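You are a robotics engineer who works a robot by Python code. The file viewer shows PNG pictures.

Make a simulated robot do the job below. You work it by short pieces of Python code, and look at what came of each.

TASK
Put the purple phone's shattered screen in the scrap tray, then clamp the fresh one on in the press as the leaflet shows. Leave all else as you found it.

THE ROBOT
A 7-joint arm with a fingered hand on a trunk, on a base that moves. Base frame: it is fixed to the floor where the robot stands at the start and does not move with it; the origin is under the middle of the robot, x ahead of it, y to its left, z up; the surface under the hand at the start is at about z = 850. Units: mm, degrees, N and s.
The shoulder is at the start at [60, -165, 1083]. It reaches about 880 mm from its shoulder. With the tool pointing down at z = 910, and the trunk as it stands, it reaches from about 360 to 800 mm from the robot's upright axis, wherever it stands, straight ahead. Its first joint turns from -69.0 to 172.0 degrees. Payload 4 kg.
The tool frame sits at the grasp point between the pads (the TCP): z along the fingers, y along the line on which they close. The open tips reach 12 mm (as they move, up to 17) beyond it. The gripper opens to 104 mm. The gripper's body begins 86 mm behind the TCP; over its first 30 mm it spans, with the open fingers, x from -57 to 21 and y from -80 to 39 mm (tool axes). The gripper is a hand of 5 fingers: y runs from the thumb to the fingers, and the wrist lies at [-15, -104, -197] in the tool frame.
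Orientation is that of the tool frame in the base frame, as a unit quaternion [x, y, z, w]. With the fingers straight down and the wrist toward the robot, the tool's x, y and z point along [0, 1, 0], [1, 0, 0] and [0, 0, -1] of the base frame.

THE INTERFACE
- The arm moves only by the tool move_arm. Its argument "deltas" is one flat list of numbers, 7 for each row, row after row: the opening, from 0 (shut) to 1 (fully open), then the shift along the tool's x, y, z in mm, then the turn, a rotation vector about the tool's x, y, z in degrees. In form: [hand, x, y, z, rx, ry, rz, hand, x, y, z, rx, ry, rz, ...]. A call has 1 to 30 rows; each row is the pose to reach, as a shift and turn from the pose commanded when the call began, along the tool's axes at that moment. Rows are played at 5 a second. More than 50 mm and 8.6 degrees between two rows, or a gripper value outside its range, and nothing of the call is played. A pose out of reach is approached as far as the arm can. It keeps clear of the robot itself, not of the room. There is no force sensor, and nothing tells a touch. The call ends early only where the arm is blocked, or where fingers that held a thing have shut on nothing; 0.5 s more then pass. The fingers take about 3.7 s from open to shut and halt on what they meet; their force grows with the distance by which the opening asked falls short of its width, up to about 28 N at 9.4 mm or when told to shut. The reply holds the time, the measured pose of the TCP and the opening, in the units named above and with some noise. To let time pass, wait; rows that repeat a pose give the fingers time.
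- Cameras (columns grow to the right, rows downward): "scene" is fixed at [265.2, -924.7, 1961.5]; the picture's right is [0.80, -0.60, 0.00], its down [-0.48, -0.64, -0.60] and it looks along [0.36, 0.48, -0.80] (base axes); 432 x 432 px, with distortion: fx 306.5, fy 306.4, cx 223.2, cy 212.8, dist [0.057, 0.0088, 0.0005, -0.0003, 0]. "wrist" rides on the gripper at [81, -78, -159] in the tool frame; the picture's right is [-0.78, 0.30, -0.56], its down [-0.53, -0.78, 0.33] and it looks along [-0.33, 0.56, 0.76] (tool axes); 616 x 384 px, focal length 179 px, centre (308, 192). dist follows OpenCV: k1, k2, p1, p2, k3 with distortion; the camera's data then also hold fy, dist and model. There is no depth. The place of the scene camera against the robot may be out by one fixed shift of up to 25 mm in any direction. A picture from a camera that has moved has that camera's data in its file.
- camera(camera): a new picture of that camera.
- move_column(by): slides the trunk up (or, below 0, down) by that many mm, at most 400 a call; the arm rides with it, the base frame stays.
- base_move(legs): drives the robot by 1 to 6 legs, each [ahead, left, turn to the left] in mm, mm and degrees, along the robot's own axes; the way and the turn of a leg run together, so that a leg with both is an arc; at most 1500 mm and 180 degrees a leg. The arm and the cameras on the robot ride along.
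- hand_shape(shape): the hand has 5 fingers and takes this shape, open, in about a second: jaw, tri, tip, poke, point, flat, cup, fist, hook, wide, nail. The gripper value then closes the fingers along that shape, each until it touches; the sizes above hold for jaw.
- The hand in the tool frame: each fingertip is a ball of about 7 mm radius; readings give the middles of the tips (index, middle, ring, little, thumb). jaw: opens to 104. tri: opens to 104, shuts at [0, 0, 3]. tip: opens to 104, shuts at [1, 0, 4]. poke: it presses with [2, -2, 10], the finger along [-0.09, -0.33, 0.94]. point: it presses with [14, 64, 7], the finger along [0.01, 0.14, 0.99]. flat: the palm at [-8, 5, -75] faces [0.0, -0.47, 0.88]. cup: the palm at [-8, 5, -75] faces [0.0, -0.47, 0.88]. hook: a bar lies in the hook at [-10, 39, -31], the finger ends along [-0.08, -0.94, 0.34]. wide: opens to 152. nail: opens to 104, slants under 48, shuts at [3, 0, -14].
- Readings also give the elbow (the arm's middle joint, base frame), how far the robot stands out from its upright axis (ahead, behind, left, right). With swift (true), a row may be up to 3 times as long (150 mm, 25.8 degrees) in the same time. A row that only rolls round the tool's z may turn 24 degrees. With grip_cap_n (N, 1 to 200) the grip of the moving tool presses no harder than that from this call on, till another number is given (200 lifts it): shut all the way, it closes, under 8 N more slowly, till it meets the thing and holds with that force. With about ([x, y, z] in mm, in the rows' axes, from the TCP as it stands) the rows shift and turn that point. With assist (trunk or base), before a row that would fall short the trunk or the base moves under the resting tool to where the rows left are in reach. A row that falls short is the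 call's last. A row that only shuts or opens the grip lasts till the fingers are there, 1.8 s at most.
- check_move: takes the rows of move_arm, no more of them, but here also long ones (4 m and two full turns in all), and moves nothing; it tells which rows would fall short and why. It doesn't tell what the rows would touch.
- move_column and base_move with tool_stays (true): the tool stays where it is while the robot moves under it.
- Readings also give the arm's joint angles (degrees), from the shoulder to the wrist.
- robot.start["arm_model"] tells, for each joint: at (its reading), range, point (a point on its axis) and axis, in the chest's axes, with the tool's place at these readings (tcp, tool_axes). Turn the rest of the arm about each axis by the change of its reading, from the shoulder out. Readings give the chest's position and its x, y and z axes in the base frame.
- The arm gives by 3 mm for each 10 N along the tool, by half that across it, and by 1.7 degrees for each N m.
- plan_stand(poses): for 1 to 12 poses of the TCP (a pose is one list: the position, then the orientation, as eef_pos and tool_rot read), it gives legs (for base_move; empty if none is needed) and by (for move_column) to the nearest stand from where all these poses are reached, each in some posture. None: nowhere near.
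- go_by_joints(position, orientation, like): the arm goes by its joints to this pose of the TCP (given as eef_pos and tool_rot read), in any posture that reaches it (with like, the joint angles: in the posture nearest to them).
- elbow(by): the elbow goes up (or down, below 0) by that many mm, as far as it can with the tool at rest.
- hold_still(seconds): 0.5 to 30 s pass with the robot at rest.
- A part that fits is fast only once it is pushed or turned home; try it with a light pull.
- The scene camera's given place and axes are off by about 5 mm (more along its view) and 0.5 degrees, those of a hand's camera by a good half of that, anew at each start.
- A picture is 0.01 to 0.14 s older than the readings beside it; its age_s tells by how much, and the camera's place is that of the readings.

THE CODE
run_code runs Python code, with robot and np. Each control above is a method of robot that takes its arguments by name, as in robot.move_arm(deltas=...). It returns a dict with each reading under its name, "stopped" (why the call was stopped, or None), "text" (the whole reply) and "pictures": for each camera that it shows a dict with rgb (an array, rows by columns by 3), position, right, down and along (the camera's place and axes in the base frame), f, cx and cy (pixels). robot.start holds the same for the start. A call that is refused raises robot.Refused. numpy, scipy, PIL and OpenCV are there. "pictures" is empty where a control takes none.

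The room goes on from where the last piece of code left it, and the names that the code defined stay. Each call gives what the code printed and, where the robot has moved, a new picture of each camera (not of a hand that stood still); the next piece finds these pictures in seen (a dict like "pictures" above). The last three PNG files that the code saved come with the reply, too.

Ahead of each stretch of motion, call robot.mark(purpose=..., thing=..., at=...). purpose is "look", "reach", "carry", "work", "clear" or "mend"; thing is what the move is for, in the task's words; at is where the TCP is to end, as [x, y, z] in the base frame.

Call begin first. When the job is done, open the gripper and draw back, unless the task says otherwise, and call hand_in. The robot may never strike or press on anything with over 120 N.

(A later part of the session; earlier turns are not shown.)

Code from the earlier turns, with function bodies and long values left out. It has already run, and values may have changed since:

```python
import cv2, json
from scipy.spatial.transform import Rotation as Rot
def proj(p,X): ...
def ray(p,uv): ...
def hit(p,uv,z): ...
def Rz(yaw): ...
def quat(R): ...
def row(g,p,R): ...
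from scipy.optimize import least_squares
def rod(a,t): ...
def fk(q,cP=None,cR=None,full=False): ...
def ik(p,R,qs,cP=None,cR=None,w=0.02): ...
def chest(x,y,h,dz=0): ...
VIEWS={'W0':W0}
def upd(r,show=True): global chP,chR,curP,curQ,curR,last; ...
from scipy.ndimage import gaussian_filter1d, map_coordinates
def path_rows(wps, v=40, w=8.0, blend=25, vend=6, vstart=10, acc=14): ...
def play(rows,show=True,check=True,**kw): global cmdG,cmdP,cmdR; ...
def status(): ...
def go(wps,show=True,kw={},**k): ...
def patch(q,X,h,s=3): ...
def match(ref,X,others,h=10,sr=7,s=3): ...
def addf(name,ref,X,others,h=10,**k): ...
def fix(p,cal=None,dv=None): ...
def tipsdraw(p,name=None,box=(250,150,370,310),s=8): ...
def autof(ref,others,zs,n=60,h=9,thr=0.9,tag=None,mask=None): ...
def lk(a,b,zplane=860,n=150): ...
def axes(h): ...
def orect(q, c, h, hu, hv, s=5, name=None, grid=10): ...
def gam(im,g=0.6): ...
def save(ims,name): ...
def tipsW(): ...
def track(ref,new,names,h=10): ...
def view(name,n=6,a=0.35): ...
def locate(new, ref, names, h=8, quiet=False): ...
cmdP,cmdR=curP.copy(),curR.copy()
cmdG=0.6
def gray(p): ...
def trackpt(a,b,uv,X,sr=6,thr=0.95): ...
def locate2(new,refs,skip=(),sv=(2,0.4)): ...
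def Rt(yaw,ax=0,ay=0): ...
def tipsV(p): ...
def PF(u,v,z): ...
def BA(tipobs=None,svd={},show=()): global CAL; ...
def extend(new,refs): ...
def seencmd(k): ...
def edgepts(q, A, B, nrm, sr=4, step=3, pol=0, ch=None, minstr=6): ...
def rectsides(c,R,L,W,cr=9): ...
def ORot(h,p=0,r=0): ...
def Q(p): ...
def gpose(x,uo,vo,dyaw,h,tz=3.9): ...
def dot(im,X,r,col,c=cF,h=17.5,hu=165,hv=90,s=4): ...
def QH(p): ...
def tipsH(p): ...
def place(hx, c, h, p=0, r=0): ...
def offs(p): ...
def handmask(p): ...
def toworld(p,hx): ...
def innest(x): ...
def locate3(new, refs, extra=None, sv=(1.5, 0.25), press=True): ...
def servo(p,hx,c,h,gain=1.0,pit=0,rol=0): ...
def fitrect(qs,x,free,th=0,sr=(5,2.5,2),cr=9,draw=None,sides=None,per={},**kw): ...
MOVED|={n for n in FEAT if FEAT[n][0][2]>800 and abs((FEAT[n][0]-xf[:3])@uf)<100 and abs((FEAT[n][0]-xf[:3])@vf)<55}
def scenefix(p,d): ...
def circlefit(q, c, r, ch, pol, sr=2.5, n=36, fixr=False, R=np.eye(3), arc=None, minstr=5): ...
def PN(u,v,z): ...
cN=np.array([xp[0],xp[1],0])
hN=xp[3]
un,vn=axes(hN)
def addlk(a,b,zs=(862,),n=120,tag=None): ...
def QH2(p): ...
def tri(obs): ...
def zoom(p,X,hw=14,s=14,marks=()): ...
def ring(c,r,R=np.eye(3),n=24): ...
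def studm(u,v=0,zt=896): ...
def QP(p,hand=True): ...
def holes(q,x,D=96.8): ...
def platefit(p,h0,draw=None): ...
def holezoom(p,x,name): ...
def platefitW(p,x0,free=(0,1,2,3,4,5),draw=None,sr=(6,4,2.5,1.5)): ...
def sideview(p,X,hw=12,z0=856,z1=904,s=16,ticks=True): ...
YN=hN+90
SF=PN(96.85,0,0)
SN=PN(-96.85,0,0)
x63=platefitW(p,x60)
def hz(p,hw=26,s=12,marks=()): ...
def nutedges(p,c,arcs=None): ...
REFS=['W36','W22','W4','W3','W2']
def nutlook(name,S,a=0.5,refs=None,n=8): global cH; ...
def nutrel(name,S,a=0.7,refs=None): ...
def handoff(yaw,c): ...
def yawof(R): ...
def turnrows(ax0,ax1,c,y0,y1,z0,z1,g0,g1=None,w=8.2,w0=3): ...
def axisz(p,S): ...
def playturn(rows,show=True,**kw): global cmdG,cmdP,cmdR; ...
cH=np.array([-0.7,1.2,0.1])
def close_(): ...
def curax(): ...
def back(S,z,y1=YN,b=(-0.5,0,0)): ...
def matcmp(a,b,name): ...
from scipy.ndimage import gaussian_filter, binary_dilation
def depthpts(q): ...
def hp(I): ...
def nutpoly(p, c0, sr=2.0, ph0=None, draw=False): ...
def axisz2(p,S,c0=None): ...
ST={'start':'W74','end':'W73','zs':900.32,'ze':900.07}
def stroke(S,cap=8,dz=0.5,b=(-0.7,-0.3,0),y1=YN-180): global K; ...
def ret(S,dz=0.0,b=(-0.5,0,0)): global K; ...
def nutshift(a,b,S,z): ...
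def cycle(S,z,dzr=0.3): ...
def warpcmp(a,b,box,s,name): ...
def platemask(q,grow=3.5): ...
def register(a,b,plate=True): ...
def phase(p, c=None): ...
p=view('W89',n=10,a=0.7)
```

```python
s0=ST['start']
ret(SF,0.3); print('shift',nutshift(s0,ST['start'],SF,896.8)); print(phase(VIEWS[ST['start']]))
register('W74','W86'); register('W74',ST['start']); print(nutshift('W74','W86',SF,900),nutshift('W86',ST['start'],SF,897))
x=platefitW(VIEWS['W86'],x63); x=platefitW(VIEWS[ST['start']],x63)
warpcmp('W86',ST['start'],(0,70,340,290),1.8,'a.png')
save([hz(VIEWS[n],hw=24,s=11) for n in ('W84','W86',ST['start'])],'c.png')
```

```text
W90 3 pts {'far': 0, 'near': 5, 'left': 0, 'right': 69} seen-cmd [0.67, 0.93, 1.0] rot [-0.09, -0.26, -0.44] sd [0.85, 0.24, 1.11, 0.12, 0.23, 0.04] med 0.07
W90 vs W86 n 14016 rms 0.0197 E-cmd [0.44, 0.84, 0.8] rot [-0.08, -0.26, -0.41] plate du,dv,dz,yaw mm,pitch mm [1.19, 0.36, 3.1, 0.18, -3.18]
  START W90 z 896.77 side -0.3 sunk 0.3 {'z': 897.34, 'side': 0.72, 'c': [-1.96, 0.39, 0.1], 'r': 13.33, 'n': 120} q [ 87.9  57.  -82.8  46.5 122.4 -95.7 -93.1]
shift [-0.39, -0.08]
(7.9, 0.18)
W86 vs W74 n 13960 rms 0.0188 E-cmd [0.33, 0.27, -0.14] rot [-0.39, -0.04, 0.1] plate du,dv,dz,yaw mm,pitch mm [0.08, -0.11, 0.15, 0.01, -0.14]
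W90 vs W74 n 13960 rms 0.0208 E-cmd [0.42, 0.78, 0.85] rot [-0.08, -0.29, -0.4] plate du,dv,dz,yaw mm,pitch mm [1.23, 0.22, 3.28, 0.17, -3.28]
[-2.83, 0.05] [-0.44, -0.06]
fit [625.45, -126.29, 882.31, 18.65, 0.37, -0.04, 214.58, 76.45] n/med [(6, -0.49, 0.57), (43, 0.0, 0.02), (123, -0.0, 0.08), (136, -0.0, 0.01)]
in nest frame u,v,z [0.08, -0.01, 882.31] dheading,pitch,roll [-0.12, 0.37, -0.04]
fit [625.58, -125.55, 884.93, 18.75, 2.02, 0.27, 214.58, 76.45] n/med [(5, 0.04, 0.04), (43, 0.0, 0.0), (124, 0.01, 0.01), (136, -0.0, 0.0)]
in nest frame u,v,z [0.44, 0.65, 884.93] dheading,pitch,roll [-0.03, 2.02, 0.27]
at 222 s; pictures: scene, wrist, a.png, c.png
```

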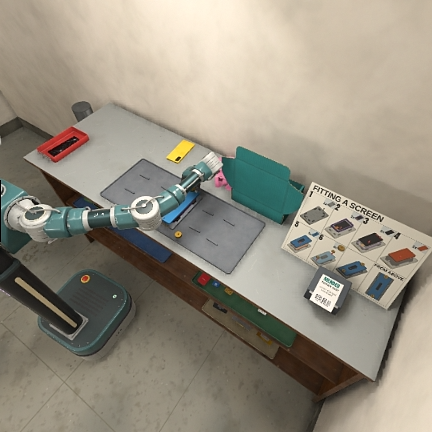

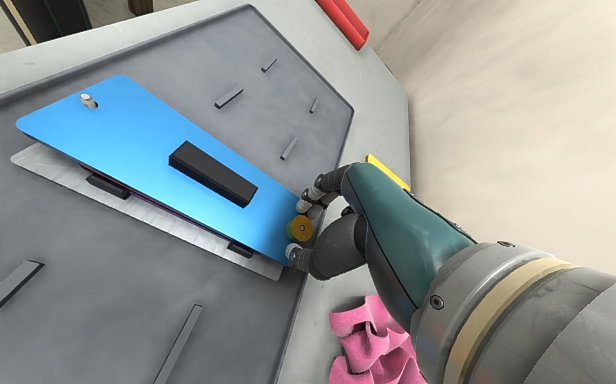

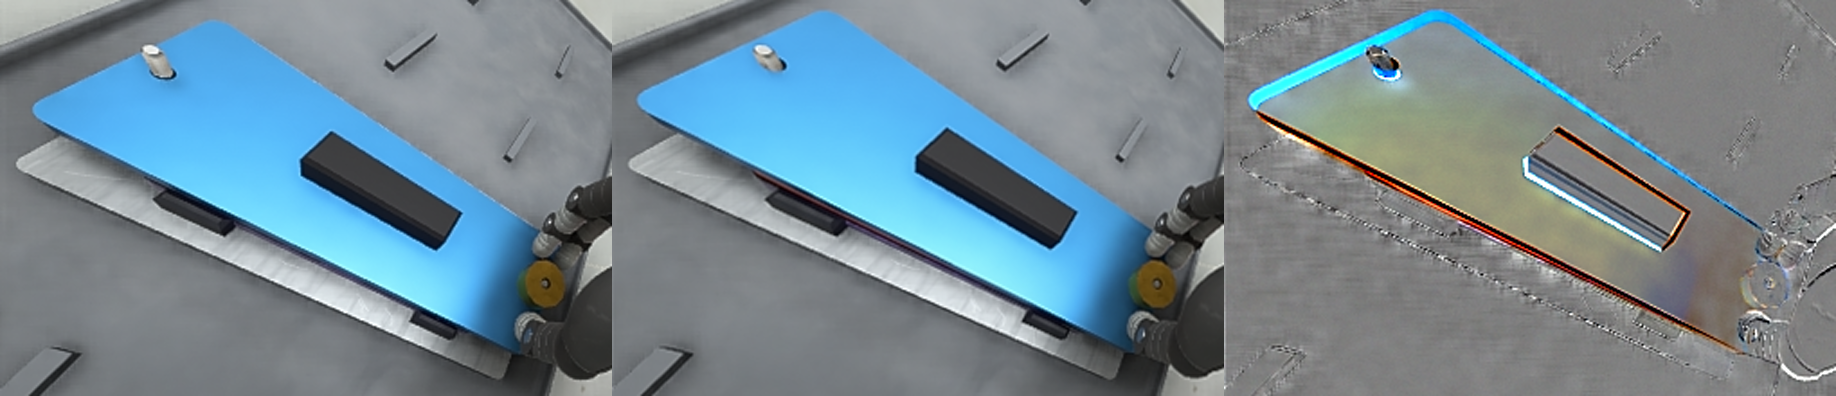

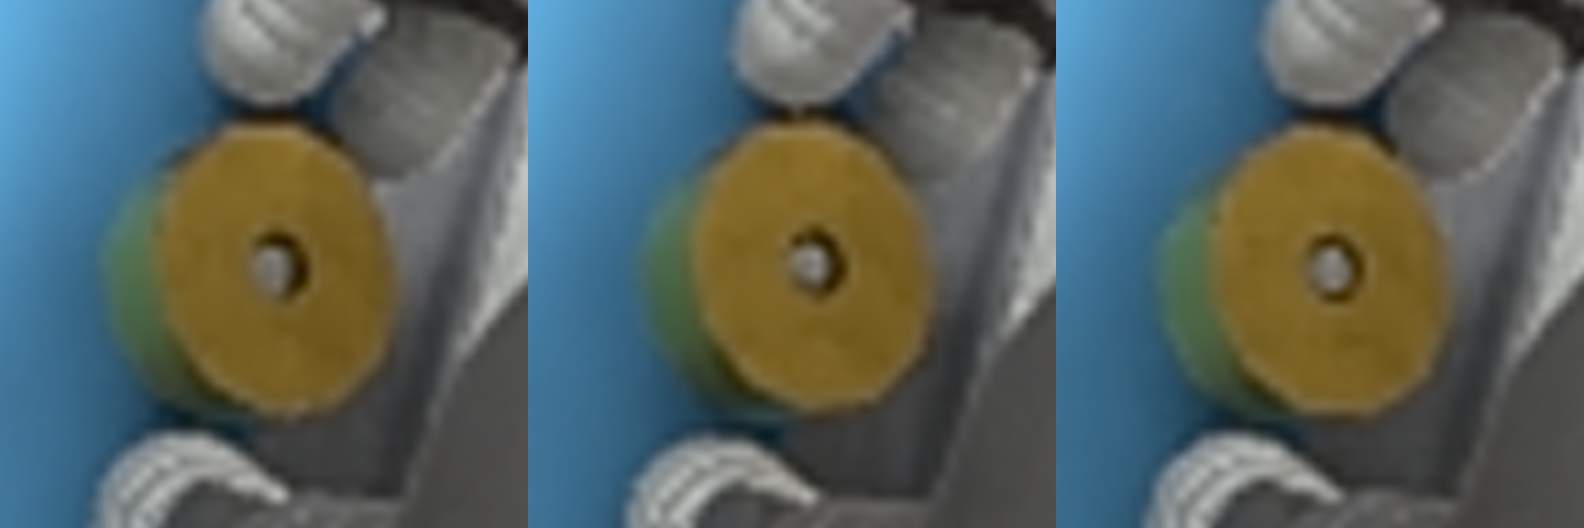

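```python
robot.mark(purpose='mend',thing='first brass thumb nut',at=cmdP.round(1).tolist())
playturn(turnrows(curax(),SF+[-0.7,-0.3,0],cH,YN,YN-180,cmdP[2],897.3,0.33,w=18,w0=6),show=False)
play([(cmdP.copy(),cmdR.copy(),0.12)],show=False,grip_cap_n=10); print(last['fingertips'])
playturn(turnrows(curax(),SF+[-0.5,-0.3,0],cH,YN-180,YN,cmdP[2],897.6,0.12,w=12,w0=5))
p=view('W91',n=8,a=0.7); locate3('W91',REFS); register('W74','W91'); print(nutshift('W86','W91',SF,897),phase(p))
x=platefitW(p,x63); K=92
warpcmp('W74','W91',(0,70,340,290),1.8,'a.png')
```

```text
[[8.9, 18.0, 3.8], [-9.3, 16.3, 3.3], [-24.6, -7.1, -60.7], [-35.4, -8.3, -66.6], [0.0, -19.1, 1.8]]
t 230.6 cmd [717.6 -96.3 897.6] meas [717.2 -95.7 898.7] err [-0.4  0.6  1.1] rot err(tool) [-0.34, -0.06, 0.13] grip 21.0
  tips [[8.9, 18.0, 3.8], [-8.4, 16.3, 3.6], [-25.7, -3.6, -65.0], [-36.8, -4.8, -71.0], [0.1, -18.3, 3.1]] 
  q [ 84.7  56.9 -75.7  46.6 118.4 -97.3 -91.6] elbow [444.6, -240.1, 1073.1] ["joints allow a turn about the tool's z of: [250.0, -20.0]"]
W91 4 pts {'far': 0, 'near': 4, 'left': 0, 'right': 69} seen-cmd [0.14, 0.53, 1.27] rot [-0.21, -0.46, 0.15] sd [0.71, 0.16, 1.02, 0.08, 0.07, 0.02] med 0.02
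W91 vs W74 n 13960 rms 0.0198 E-cmd [0.61, 0.72, 0.83] rot [-0.24, -0.16, 0.11] plate du,dv,dz,yaw mm,pitch mm [0.55, -0.47, -0.35, 0.38, -0.49]
[0.19, -0.01] (9.6, 0.1)
fit [625.99, -126.69, 882.22, 18.78, 0.24, 0.08, 214.58, 76.45] n/med [(4, -0.04, 0.15), (42, 0.01, 0.01), (125, 0.01, 0.01), (136, -0.0, 0.1)]
in nest frame u,v,z [0.46, -0.57, 882.22] dheading,pitch,roll [0.0, 0.24, 0.08]
at 231 s; pictures: scene, wrist, a.png
```

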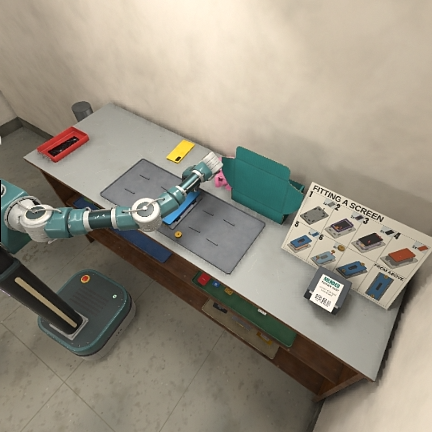

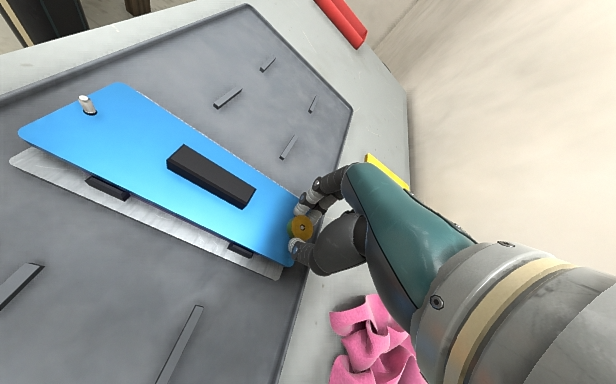

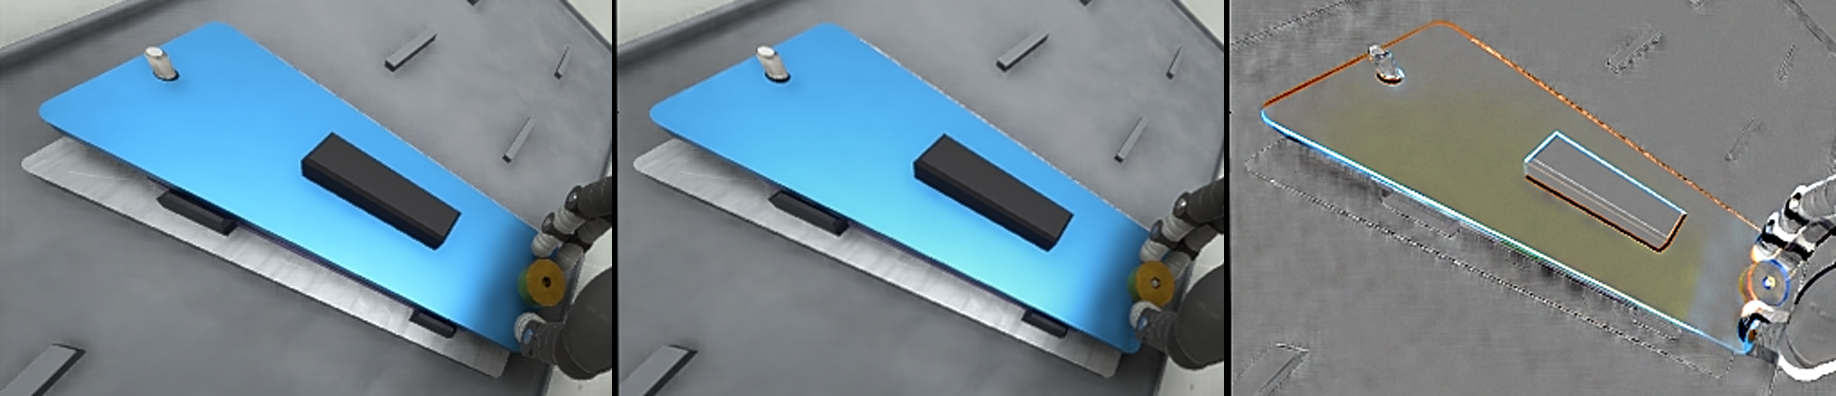

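```python
def phaseW(p,c):
    q=fix(p); img=p['flt'].astype(np.float32); ts=np.arange(12,16.01,.1); A=np.radians(np.arange(0,360,2.))
    W=c+ts[:,None,None]*np.stack([np.cos(A),np.sin(A),0*A],-1)[None]; uv=proj(q,W).astype(np.float32)
    I=cv2.remap(img,uv[...,0],uv[...,1],cv2.INTER_CUBIC); G=gaussian_filter1d(I,3,axis=0,order=1,mode='nearest')*10
    Is=gaussian_filter1d(I,6,axis=1,mode='wrap'); Gs=gaussian_filter1d(G,6,axis=1,mode='wrap')
    dr=-((I-Is)*Gs).sum((0,2))/(Gs*Gs).sum((0,2)); z=(np.clip(dr,-.4,.4)*np.exp(12j*A)).mean(); return round(float((np.degrees(np.angle(z))/12-hN)%30),1),round(float(2*abs(z)),2)
phs=[phaseW(VIEWS[n],circlefit(Q(VIEWS[n]),XnutB,3.1,[.6,.6,0],1)[0]) for n in ('W61','W62','W58')]; print(phs)
YB=YN+np.median([a for a,b in phs])-15; print(YB)
gB=XnutB-handoff(YB,[-0.7,1.2]); gB[2]=868.0
robot.mark(purpose='clear',thing='first brass thumb nut',at=(cmdP+[0,0,22]).round(1).tolist())
play([(cmdP.copy(),cmdR.copy(),0.35)],show=False)
robot.mark(purpose='reach',thing='second brass thumb nut',at=gB.round(1).tolist())
rows=path_rows([(cmdP+[0,0,27],Rz(YN),0.35),(PN(-10,-58,924),Rz((YN+YB)/2),0.35),(gB+[0,0,40],Rz(YB),0.35),(gB,Rz(YB),0.35)],v=34,blend=12,vstart=7,acc=9,vend=3)
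for p_,R_,g_ in rows: print(np.round([(p_-cN)@un,(p_-cN)@vn,p_[2]],1))
play(rows)
p=view('W92',a=0.5); locate3('W92',REFS); K=93
print(tipsH(p)); zt=XnutB[2]-Q(p)['E'][2]
qh=QH(p); c=circlefit(qh,[-0.7,1.2,zt],3.15,[.6,.6,0],1,2.5); print(c)
save([hz(p,36,10,[(ring(np.array([-0.7,1.2,zt]),14),(255,0,0))])],'a.png')
```

```text
[(8.7, 0.21), (8.6, 0.2), (8.7, 0.24)]
102.47705665199322
[ 97.   -1.3 904.3]
[ 96.4  -1.6 919. ]
[ 80.1 -10.3 924.5]
[ 52.1 -25.1 924.3]
[ 24.2 -39.9 924.2]
[ -3.8 -54.7 924. ]
[-33.2 -65.4 920.5]
[-63.1 -74.9 915.9]
[-93.  -84.4 911.4]
[-114.5  -91.2  902.1]
[-115.   -91.4  882.4]
[-115.   -91.4  870.9]
[-115.   -91.4  868. ]
t 235.0 cmd [ 545.9 -249.9  868. ] meas [ 546.4 -250.6  868.3] err [ 0.5 -0.7  0.3] rot err(tool) [-0.33, -0.15, -0.38] grip 35.7
  tips [[9.4, 25.3, 4.3], [-9.4, 25.2, 3.4], [-26.1, -7.2, -55.6], [-36.2, -7.7, -62.1], [-0.4, -26.0, 2.4]] 
  q [ 77.9  97.7 -82.8  85.6 129.1 -86.5 -93.5] elbow [263.2, -393.0, 1094.7] ["joints allow a turn about the tool's z of: [190.0, -100.0]"]
W92 11 pts {'far': 0, 'near': 5, 'left': 2, 'right': 2} seen-cmd [0.98, 0.1, 0.58] rot [-0.28, -0.12, -0.3] sd [0.3, 0.5, 0.55, 0.05, 0.05, 0.05] med 0.29
[[ -9.4  25.3  -4.3]
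 [  9.4  25.2  -3.4]
 [  0.4 -26.   -2.4]]
(array([-1.8,  1.5, -2.3]), np.float64(2.9577148669590145), 36, 0.07564391009403826)
at 235 s; pictures: scene, wrist, a.png
```

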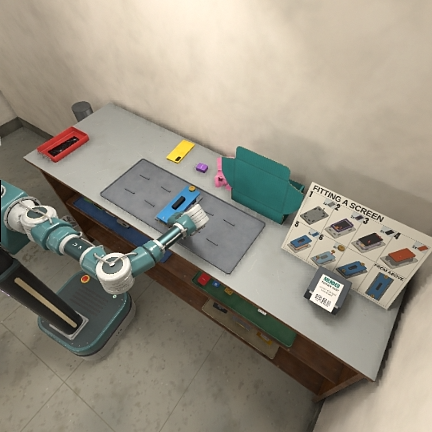

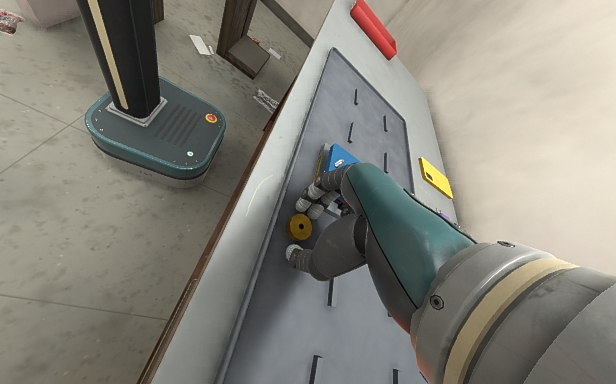

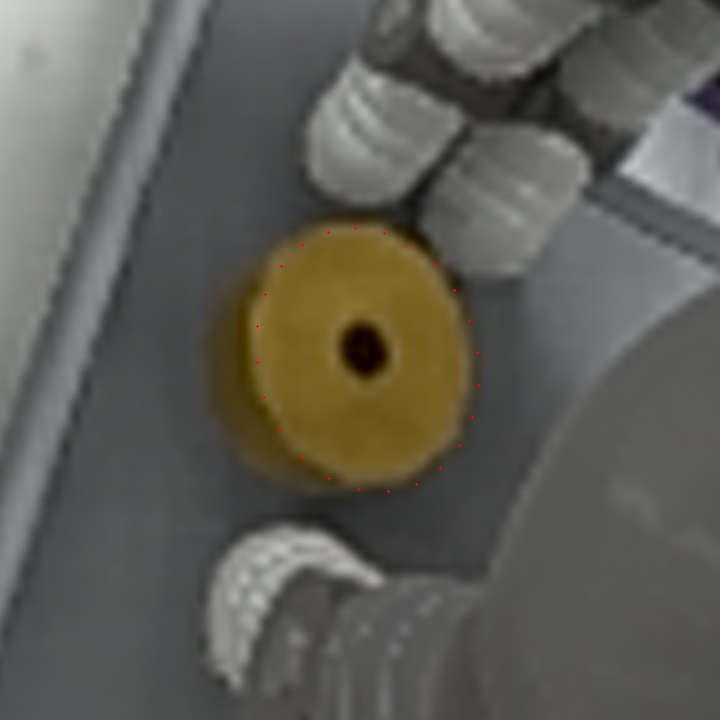

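```python
P1=cmdP-0.8*un+[0,0,-1.6]
play([(P1,cmdR.copy(),0.31),(P1,cmdR.copy(),0.12)],grip_cap_n=12)
p=view('W93',a=0.5); locate3('W93',REFS[:]); print(tipsH(p)); zt=XnutB[2]+0.2-Q(p)['E'][2]
qh=QH(p); qh['HM']=np.zeros_like(qh['HM']); c=circlefit(qh,[-0.9,1.5,zt],3.05,[.6,.6,0],1,2.5); print(c,phase(p))
cH=c[0].copy(); MOVED.add('nutB') if isinstance(MOVED,set) else MOVED.append('nutB')
if 20<last['grip_width']<27 and np.linalg.norm(cH[:2]-[-0.9,1.6])<1.5 and zt>-1.8:
    tgt=SN-handoff(YN,cH)+[-0.3,0,915]
    robot.mark(purpose='carry',thing='second brass thumb nut',at=(tgt-[0,0,14]).round(1).tolist())
    rows=path_rows([(cmdP+[0,0,50],cmdR.copy(),cmdG),(tgt+[0,0,5]-6*vn,Rz(YN),cmdG),(tgt,Rz(YN),cmdG)],v=22,blend=12,vstart=5,acc=6,vend=3)
    play(rows)
    p,Xn=nutlook('W94',SN); K=95
    save([hz(VIEWS[n],marks=[(ring(cH,14),(255,0,0))]) for n in ('W93','W94')],'a.png')
```

```text
t 236.2 cmd [ 545.1 -250.1  866.4] meas [ 546.4 -251.1  865.4] err [ 1.3 -1.  -1. ] rot err(tool) [-0.33, -0.15, -0.38] grip 23.2
  tips [[8.6, 17.7, 4.4], [-9.6, 17.5, 3.2], [-25.3, -6.6, -60.4], [-35.1, -8.0, -65.8], [-0.4, -17.2, 2.6]] 
  q [ 77.7  97.8 -83.1  86.  129.2 -86.  -93.7] elbow [265.1, -391.9, 1092.3] ["joints allow a turn about the tool's z of: [190.0, -60.0]"]
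W93 11 pts {'far': 0, 'near': 5, 'left': 2, 'right': 0} seen-cmd [0.27, -0.56, 0.19] rot [-0.24, -0.19, -0.28] sd [0.3, 0.61, 0.56, 0.05, 0.05, 0.05] med 0.46
[[ -8.6  17.7  -4.4]
 [  9.6  17.5  -3.2]
 [  0.4 -17.2  -2.6]]
(array([-0.3,  1.9, -0.1]), np.float64(2.9458426775462154), 36, 0.08544050208755927) (14.8, 0.15)
t 238.5 cmd [ 534.3 -159.2  915. ] meas [ 534.8 -160.3  914.2] err [ 0.5 -1.1 -0.8] rot err(tool) [-0.02, 0.11, 0.25] grip 22.6
  tips [[8.6, 17.7, 4.4], [-9.6, 17.5, 3.2], [-25.3, -5.3, -64.6], [-36.7, -6.1, -69.7], [-0.4, -17.2, 2.6]] 
  q [ 79.2  93.3 -74.9  97.4 127.4 -87.6 -79.7] elbow [288.2, -382.8, 1090.3] ["joints allow a turn about the tool's z of: [160.0, -50.0]"]
W94 14 pts {'far': 3, 'near': 9, 'left': 3, 'right': 69} seen-cmd [0.62, -0.14, 0.68] rot [-0.03, 0.01, 0.23] sd [0.15, 0.09, 0.3, 0.04, 0.05, 0.03] med 0.31
nut in hand [-0.37, 1.63, -0.12] [ 3.1 36.   0.1] | vs stud u,v 0.21 -0.56 top z 915.57
at 239 s; pictures: scene, wrist, a.png
```

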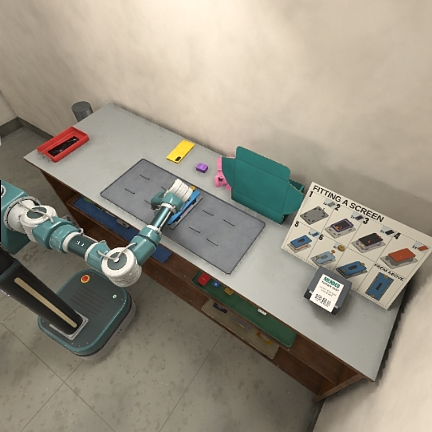

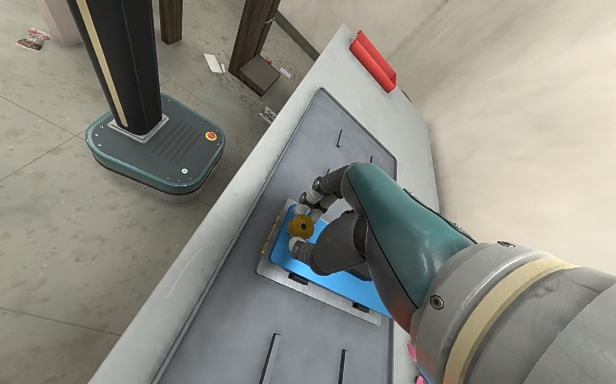

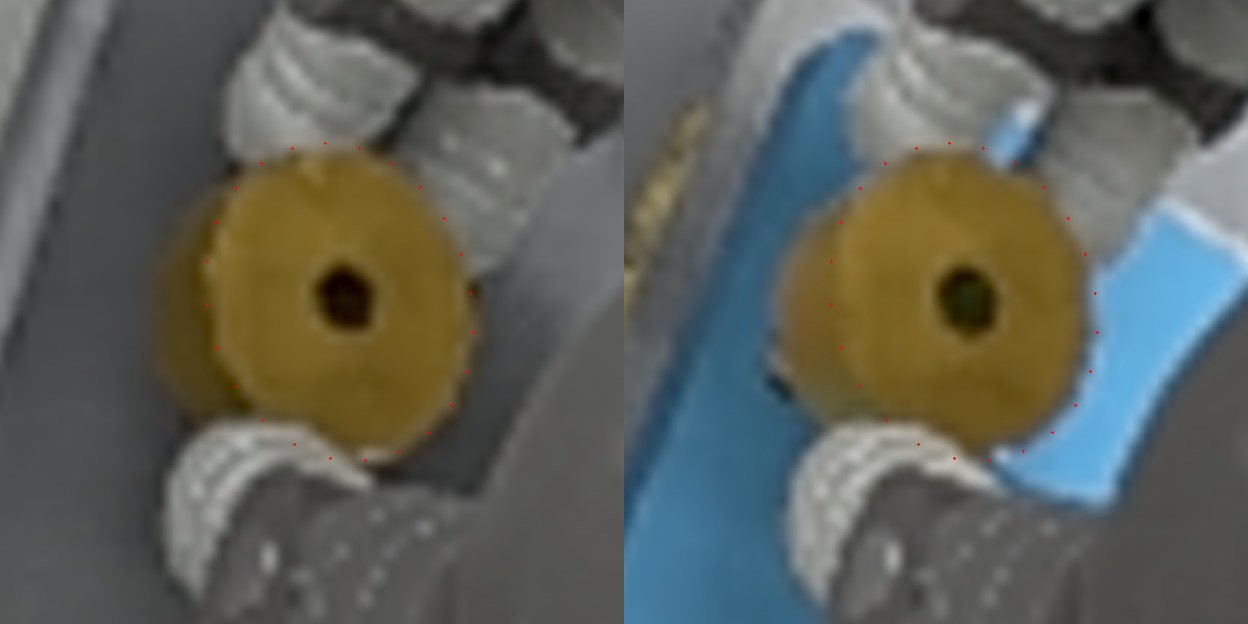

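```python
go([(cmdP+0.4*vn+[0,0,-3.5],cmdR,cmdG),(cmdP+0.4*vn+[0,0,-8.0],cmdR,cmdG)],v=2.5,vstart=2,vend=1.5,blend=0)
p,Xn=nutlook('W95',SN,a=0.7); register('W94','W95',False); e=fix(p)['E']-cmdP
qh=QH(p); qh['HM']=np.zeros_like(qh['HM']); c=circlefit(qh,cH,3.05,[.6,.6,0],1,2.5)[0]
if e[2]<1.2 and np.linalg.norm(c-cH)<0.8:
    go([(cmdP+[0,0,-7.5],cmdR,cmdG)],v=2.5,vstart=2,vend=1.2)
    p,Xn=nutlook('W96',SN,a=0.7); register('W95','W96',False); print(axisz(p,SN))
K=97
save([hz(V_,marks=[(ring(cH,14),(255,0,0))]) for V_ in (VIEWS['W95'],p)],'a.png')
```

```text
t 239.5 cmd [ 534.2 -158.8  907. ] meas [ 535.1 -159.5  906.9] err [ 0.9 -0.7 -0.1] rot err(tool) [-0.02, 0.11, 0.25] grip 22.6
  tips [[8.6, 17.7, 4.4], [-9.6, 17.5, 3.2], [-25.3, -5.3, -64.6], [-36.7, -6.1, -69.7], [-0.4, -17.2, 2.6]] 
  q [ 78.4  93.4 -75.5  97.6 127.4 -86.4 -80.5] elbow [289.7, -381.9, 1090.3] ["joints allow a turn about the tool's z of: [170.0, -110.0]"]
W95 14 pts {'far': 2, 'near': 9, 'left': 3, 'right': 69} seen-cmd [0.33, 0.03, 0.67] rot [-0.08, 0.08, 0.26] sd [0.15, 0.09, 0.3, 0.05, 0.05, 0.03] med 0.27
nut in hand [-0.42, 1.64, -0.12] [ 3. 36.  0.] | vs stud u,v -0.05 0.12 top z 907.56
W95 vs W94 n 7598 rms 0.0226 E-cmd [0.15, -0.05, 0.87] rot [-0.08, 0.05, 0.27] 
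t 240.4 cmd [ 534.2 -158.8  899.5] meas [ 534.6 -158.9  901.4] err [ 0.4 -0.1  1.9] rot err(tool) [-0.11, -0.02, 0.25] grip 22.6
  tips [[8.6, 17.7, 4.4], [-9.6, 17.5, 3.2], [-25.3, -5.3, -64.6], [-36.7, -6.1, -69.7], [-0.4, -17.2, 2.6]] 
  q [ 77.7  93.5 -76.1  97.6 127.4 -85.4 -81.3] elbow [287.4, -384.0, 1092.1] ["joints allow a turn about the tool's z of: [170.0, -110.0]"]
W96 16 pts {'far': 3, 'near': 7, 'left': 0, 'right': 68} seen-cmd [0.26, -0.15, 1.49] rot [-0.08, -0.01, 0.23] sd [0.17, 0.09, 0.31, 0.04, 0.04, 0.03] med 0.32
nut in hand [0.02, 1.95, -0.12] [ 3.1 36.   0.1] | vs stud u,v 0.26 0.28 top z 900.88
W96 vs W95 n 7726 rms 0.0219 E-cmd [0.14, -0.23, 1.61] rot [-0.1, -0.01, 0.24] 
(np.float64(901.36), 0.09)
at 240 s; pictures: scene, wrist, a.png
```

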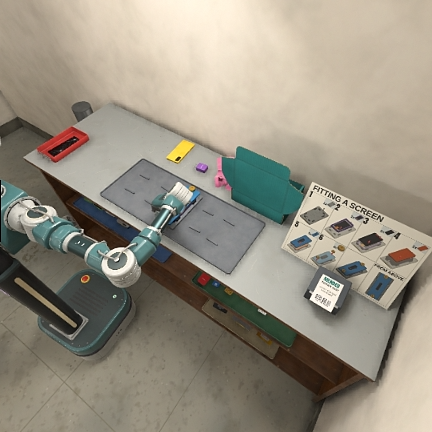

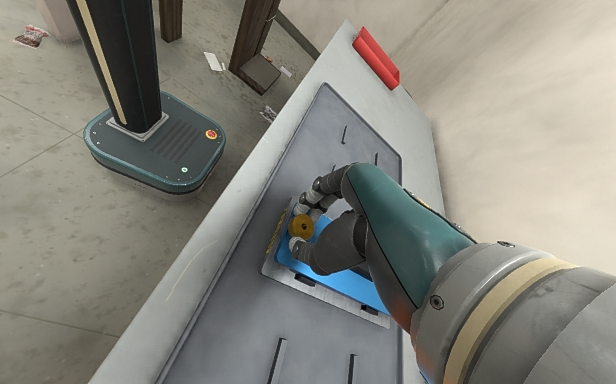

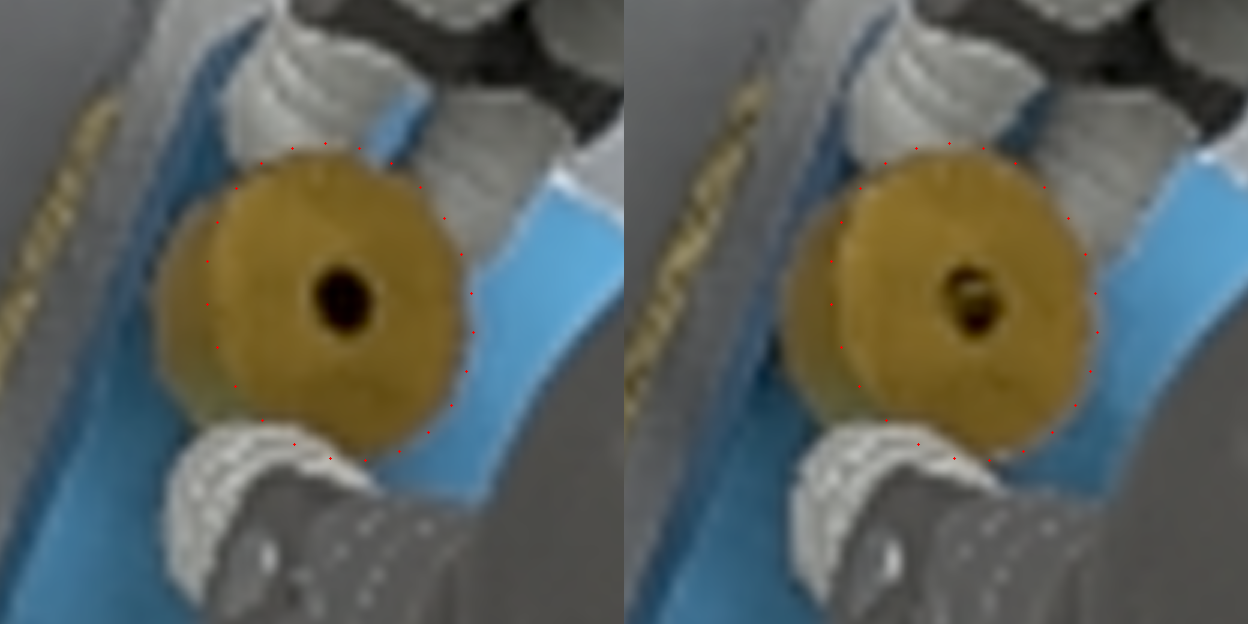

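```python
for ys in (range(109,201,15),range(109,-72,-15)):
    q=curQ.copy()
    for y in ys:
        q,e=ik(SN+[0,0,899],Rz(y),q); p_,R_,pts=fk(q,full=True); print(y,q.round(0),round(e,1),'elbow',pts[3].round())
cH=np.array([-0.5,1.4,0.1])
robot.mark(purpose='work',thing='second brass thumb nut',at=(SN+[0,0,897]).round(1).tolist())
YE=YN-150
playturn(turnrows(curax(),SN+[-0.4,0,0],cH,YN,YE,cmdP[2],cmdP[2]-0.5,0.12,w=10,w0=4))
p=view('W97',n=8,a=0.7); locate3('W97',[]); print(axisz(p,SN),phase(p)); K=98
save([hz(VIEWS[n],marks=[(ring(cH,14),(255,0,0))]) for n in ('W96','W97')],'a.png')
```

```text
109 [ 78.  93. -76.  97. 127. -85. -82.] 0.0 elbow [ 291. -386. 1089.]
124 [ 78.  88. -76.  93. 127. -95. -92.] 0.0 elbow [ 316. -374. 1083.]
139 [  79.   84.  -76.   91.  125. -103. -103.] 0.0 elbow [ 337. -361. 1079.]
154 [  79.   80.  -76.   89.  122. -111. -113.] 0.0 elbow [ 356. -347. 1075.]
169 [  93.   77.  -92.   90.  120. -115. -126.] 0.0 elbow [ 370. -336. 1090.]
184 [ 112.   74. -116.   91.  119. -115. -140.] 0.0 elbow [ 380. -325. 1119.]
199 [ 120.   70. -127.   94.  115. -115. -152.] 0.0 elbow [ 386. -316. 1140.]
109 [ 78.  93. -76.  97. 127. -85. -82.] 0.0 elbow [ 291. -386. 1089.]
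94 [ 77.  98. -77. 102. 126. -76. -70.] 0.0 elbow [ 266. -397. 1095.]
79 [ 76. 102. -77. 108. 122. -66. -56.] 0.0 elbow [ 241. -404. 1101.]
64 [ 75. 106. -77. 113. 116. -57. -39.] 0.0 elbow [ 219. -409. 1109.]
49 [ 73. 109. -76. 119. 105. -50. -19.] 0.0 elbow [ 203. -411. 1117.]
34 [ 72. 111. -75. 125.  90. -48.   6.] 0.0 elbow [ 194. -412. 1122.]
19 [ 72. 111. -75. 130.  75. -53.  32.] 0.0 elbow [ 196. -412. 1120.]
4 [ 73. 108. -74. 133.  64. -62.  54.] 0.0 elbow [ 209. -410. 1116.]
-11 [ 73. 104. -73. 135.  58. -74.  73.] 0.0 elbow [ 233. -406. 1109.]
-26 [ 73.  98. -72. 135.  55. -88.  89.] 0.0 elbow [ 264. -397. 1099.]
-41 [  73.   92.  -72.  134.   56. -101.  103.] 0.0 elbow [ 296. -384. 1089.]
-56 [  74.   86.  -71.  130.   58. -112.  117.] 0.0 elbow [ 325. -368. 1080.]
-71 [ 116.   81. -116.  126.   67. -115.  134.] 0.0 elbow [ 348. -353. 1108.]
t 244.2 cmd [ 531.9 -156.9  899. ] meas [ 531.2 -157.   898.7] err [-0.7 -0.1 -0.3] rot err(tool) [-0.15, 0.06, -0.15] grip 22.4
  tips [[8.6, 17.7, 4.4], [-9.6, 17.5, 3.2], [-25.4, -4.3, -65.7], [-36.7, -6.1, -69.7], [0.8, -17.1, 3.4]] 
  q [  71.    92.5  -69.1  134.7   55.7 -101.2  103.5] elbow [295.2, -382.0, 1092.3] ["joints allow a turn about the tool's z of: [20.0, -260.0]"]
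W97 0 pts {'far': 4, 'near': 5, 'left': 69, 'right': 0} seen-cmd [0.61, -0.23, 0.85] rot [-0.13, 0.1, -0.23] sd [0.22, 0.27, 0.65, 0.25, 0.22, 0.06] med 0.06
(np.float64(900.9), -0.07) (17.4, 0.15)
at 244 s; pictures: scene, wrist, a.png
```

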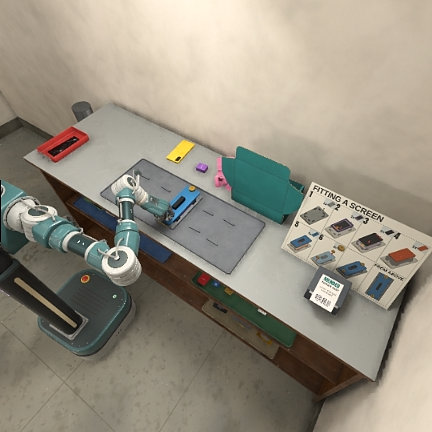

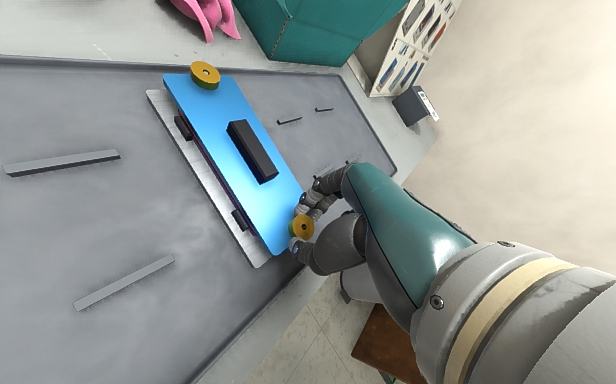

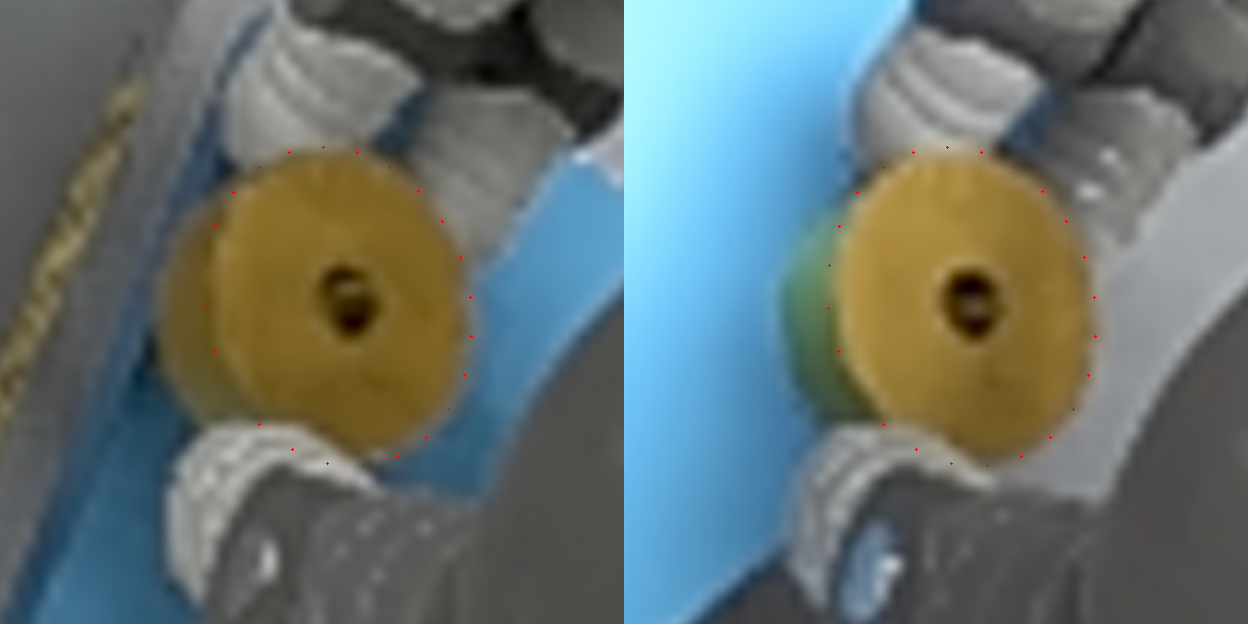

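```python
def yawu(R): y=yawof(R); return y if y>-120 else y+360
def swing(S,y1,z,b=(-0.4,0,0)):
    return playturn([(cmdP.copy(),cmdR.copy(),0.33)]+turnrows(curax(),S+b,cH,yawu(cmdR),y1,cmdP[2],z,0.33,w=18,w0=6),show=False)
def screw(S,y1,cap=8,b=(-0.4,0,0),w=12,close=True,g=0.12):
    if close: play([(cmdP.copy(),cmdR.copy(),g)],show=False,grip_cap_n=cap)
    y0=yawu(cmdR); return playturn(turnrows(curax(),S+b,cH,y0,y1,cmdP[2],cmdP[2]-(y0-y1)/360,g,w=w,w0=min(5,w)),show=False)
def endlook(S,ref,z):
    global K
    n='W%d'%K; K+=1; p=view(n,n=8,a=0.7); locate3(n,[]); d=None
    if ref: register(ref,n); d=nutshift(ref,n,S,z)
    t=np.array(last['fingertips']); tw=(t[0,0]+t[1,0])/2-t[4,0]
    print('  >>',n,'t',last['time'],'z',axisz(p,S),'shift',d,'phase',phase(p),'twist',round(tw,2),'grip',last['grip_width'],'q',curQ)
    return n,d,tw
TOT=150
swing(SN,YN+30,899.8); screw(SN,YN-165); TOT+=195
ref,d,tw=endlook(SN,None,900.4)
for i in range(2):
    if not swing(SN,YN+45,cmdP[2]+0.15) or last['stopped']: break
    screw(SN,YN-165); TOT+=210
    ref,d,tw=endlook(SN,ref,901.4-TOT/360)
    if d[0]>-0.3 or last['stopped']: break
print(TOT,cmdP)
save([hz(VIEWS[n],marks=[(ring(cH,14),(255,0,0))]) for n in ('W98',ref)],'a.png')
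```

```text
W98 0 pts {'far': 5, 'near': 5, 'left': 69, 'right': 0} seen-cmd [1.16, -0.41, -0.61] rot [-0.02, 0.02, -0.15] sd [0.29, 0.25, 0.57, 0.25, 0.22, 0.05] med 0.06
  >> W98 t 253.8 z (np.float64(900.15), -0.02) shift None phase (22.0, 0.15) twist 0.8 grip 22.4 q [  68.9   86.6  -66.1  131.3   58.4 -112.6  117.4]
W99 0 pts {'far': 4, 'near': 5, 'left': 69, 'right': 0} seen-cmd [1.09, 0.0, 0.28] rot [0.0, 0.28, 0.1] sd [0.28, 0.25, 0.57, 0.25, 0.22, 0.05] med 0.08
W99 vs W98 n 12476 rms 0.0193 E-cmd [0.85, -0.11, 0.01] rot [-0.12, 0.41, 0.07] plate du,dv,dz,yaw mm,pitch mm [-0.08, 0.04, 0.2, -0.02, -0.12]
  >> W99 t 264.1 z (np.float64(899.89), -0.14) shift [-0.44, 0.08] phase (19.6, 0.17) twist 0.4 grip 20.5 q [  65.6   86.6  -62.5  131.5   58.2 -112.8  117.4]
W100 0 pts {'far': 5, 'near': 5, 'left': 69, 'right': 0} seen-cmd [0.61, -0.47, -0.62] rot [-0.1, 0.31, 0.08] sd [0.28, 0.25, 0.57, 0.25, 0.22, 0.05] med 0.05
W100 vs W99 n 12361 rms 0.0183 E-cmd [0.53, -0.5, -0.74] rot [-0.17, 0.34, 0.07] plate du,dv,dz,yaw mm,pitch mm [-0.04, 0.04, 0.06, -0.03, -0.05]
  >> W100 t 274.2 z (np.float64(899.1), -0.09) shift [-0.58, -0.1] phase (19.3, 0.15) twist -0.7 grip 22.6 q [  61.7   86.6  -58.9  131.5   57.8 -112.7  117.4]
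765 [ 532.1 -156.6  898.4]
at 274 s; pictures: scene, wrist, a.png
```

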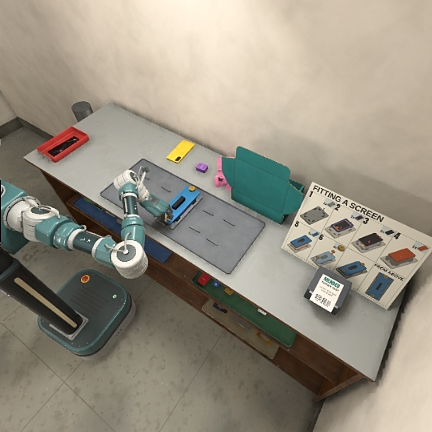

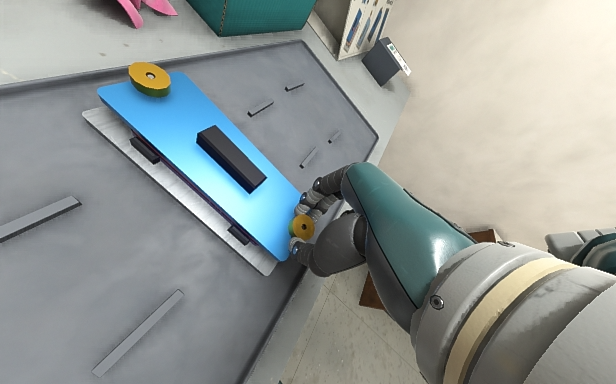

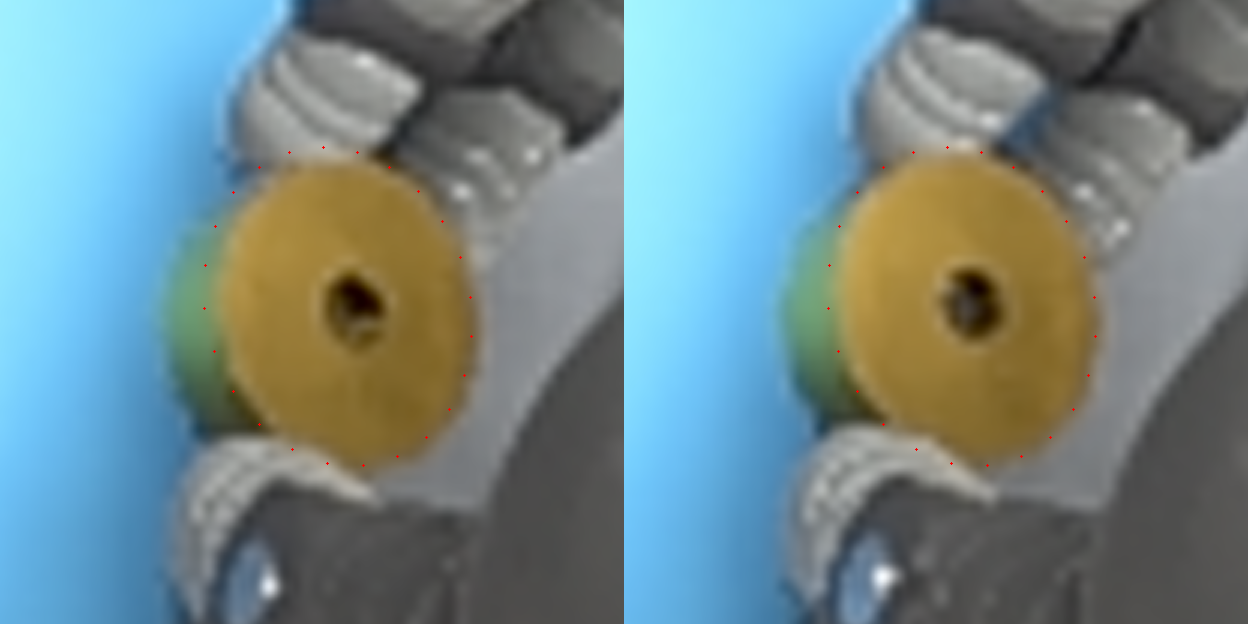

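```python
for i in range(3):
    if not swing(SN,YN+45,cmdP[2]+0.3) or last['stopped']: break
    if not screw(SN,YN-165): break
    TOT+=210
    ref,d,tw=endlook(SN,ref,901.3-TOT/360)
    if d[0]>-0.3 or last['stopped']: break
print(TOT,cmdP)
save([hz(VIEWS[n],marks=[(ring(cH,14),(255,0,0))]) for n in ('W91',ref)],'a.png')
```

```text
W101 0 pts {'far': 4, 'near': 5, 'left': 69, 'right': 0} seen-cmd [0.77, -0.28, -0.93] rot [-0.28, 0.1, -0.07] sd [0.27, 0.25, 0.57, 0.25, 0.22, 0.05] med 0.05
W101 vs W100 n 12517 rms 0.0177 E-cmd [0.64, -0.33, -0.95] rot [-0.34, 0.14, -0.08] plate du,dv,dz,yaw mm,pitch mm [0.02, 0.09, 0.02, -0.07, 0.0]
  >> W101 t 285.0 z (np.float64(898.59), -0.24) shift [-0.65, 0.03] phase (21.6, 0.16) twist 0.8 grip 22.6 q [  59.2   86.1  -56.4  131.5   57.4 -113.2  117.1]
W102 0 pts {'far': 4, 'near': 5, 'left': 69, 'right': 0} seen-cmd [0.57, -0.94, -0.56] rot [-0.02, 0.1, -0.17] sd [0.28, 0.24, 0.57, 0.25, 0.22, 0.05] med 0.05
W102 vs W101 n 12590 rms 0.019 E-cmd [0.51, -0.92, -0.53] rot [-0.11, 0.09, -0.16] plate du,dv,dz,yaw mm,pitch mm [0.1, 0.2, -0.3, -0.19, 0.12]
  >> W102 t 296.0 z (np.float64(897.4), -0.02) shift [-0.59, -0.06] phase (21.7, 0.07) twist -0.4 grip 22.9 q [  56.3   86.2  -53.4  131.3   57.5 -113.1  116.7]
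W103 0 pts {'far': 4, 'near': 5, 'left': 69, 'right': 0} seen-cmd [0.99, -0.85, -0.62] rot [0.1, 0.2, 0.07] sd [0.28, 0.24, 0.57, 0.25, 0.22, 0.05] med 0.09
W103 vs W102 n 12655 rms 0.0192 E-cmd [1.01, -0.76, -0.49] rot [0.05, 0.14, 0.09] plate du,dv,dz,yaw mm,pitch mm [0.2, -0.12, -0.08, -0.02, -0.18]
  >> W103 t 306.2 z (np.float64(896.85), -0.22) shift [-0.65, 0.01] phase (2.8, 0.04) twist 0.35 grip 22.0 q [  52.6   86.   -49.4  131.2   57.5 -113.4  116.7]
1395 [ 532.1 -156.6  897.5]
at 306 s; pictures: scene, wrist, a.png
```

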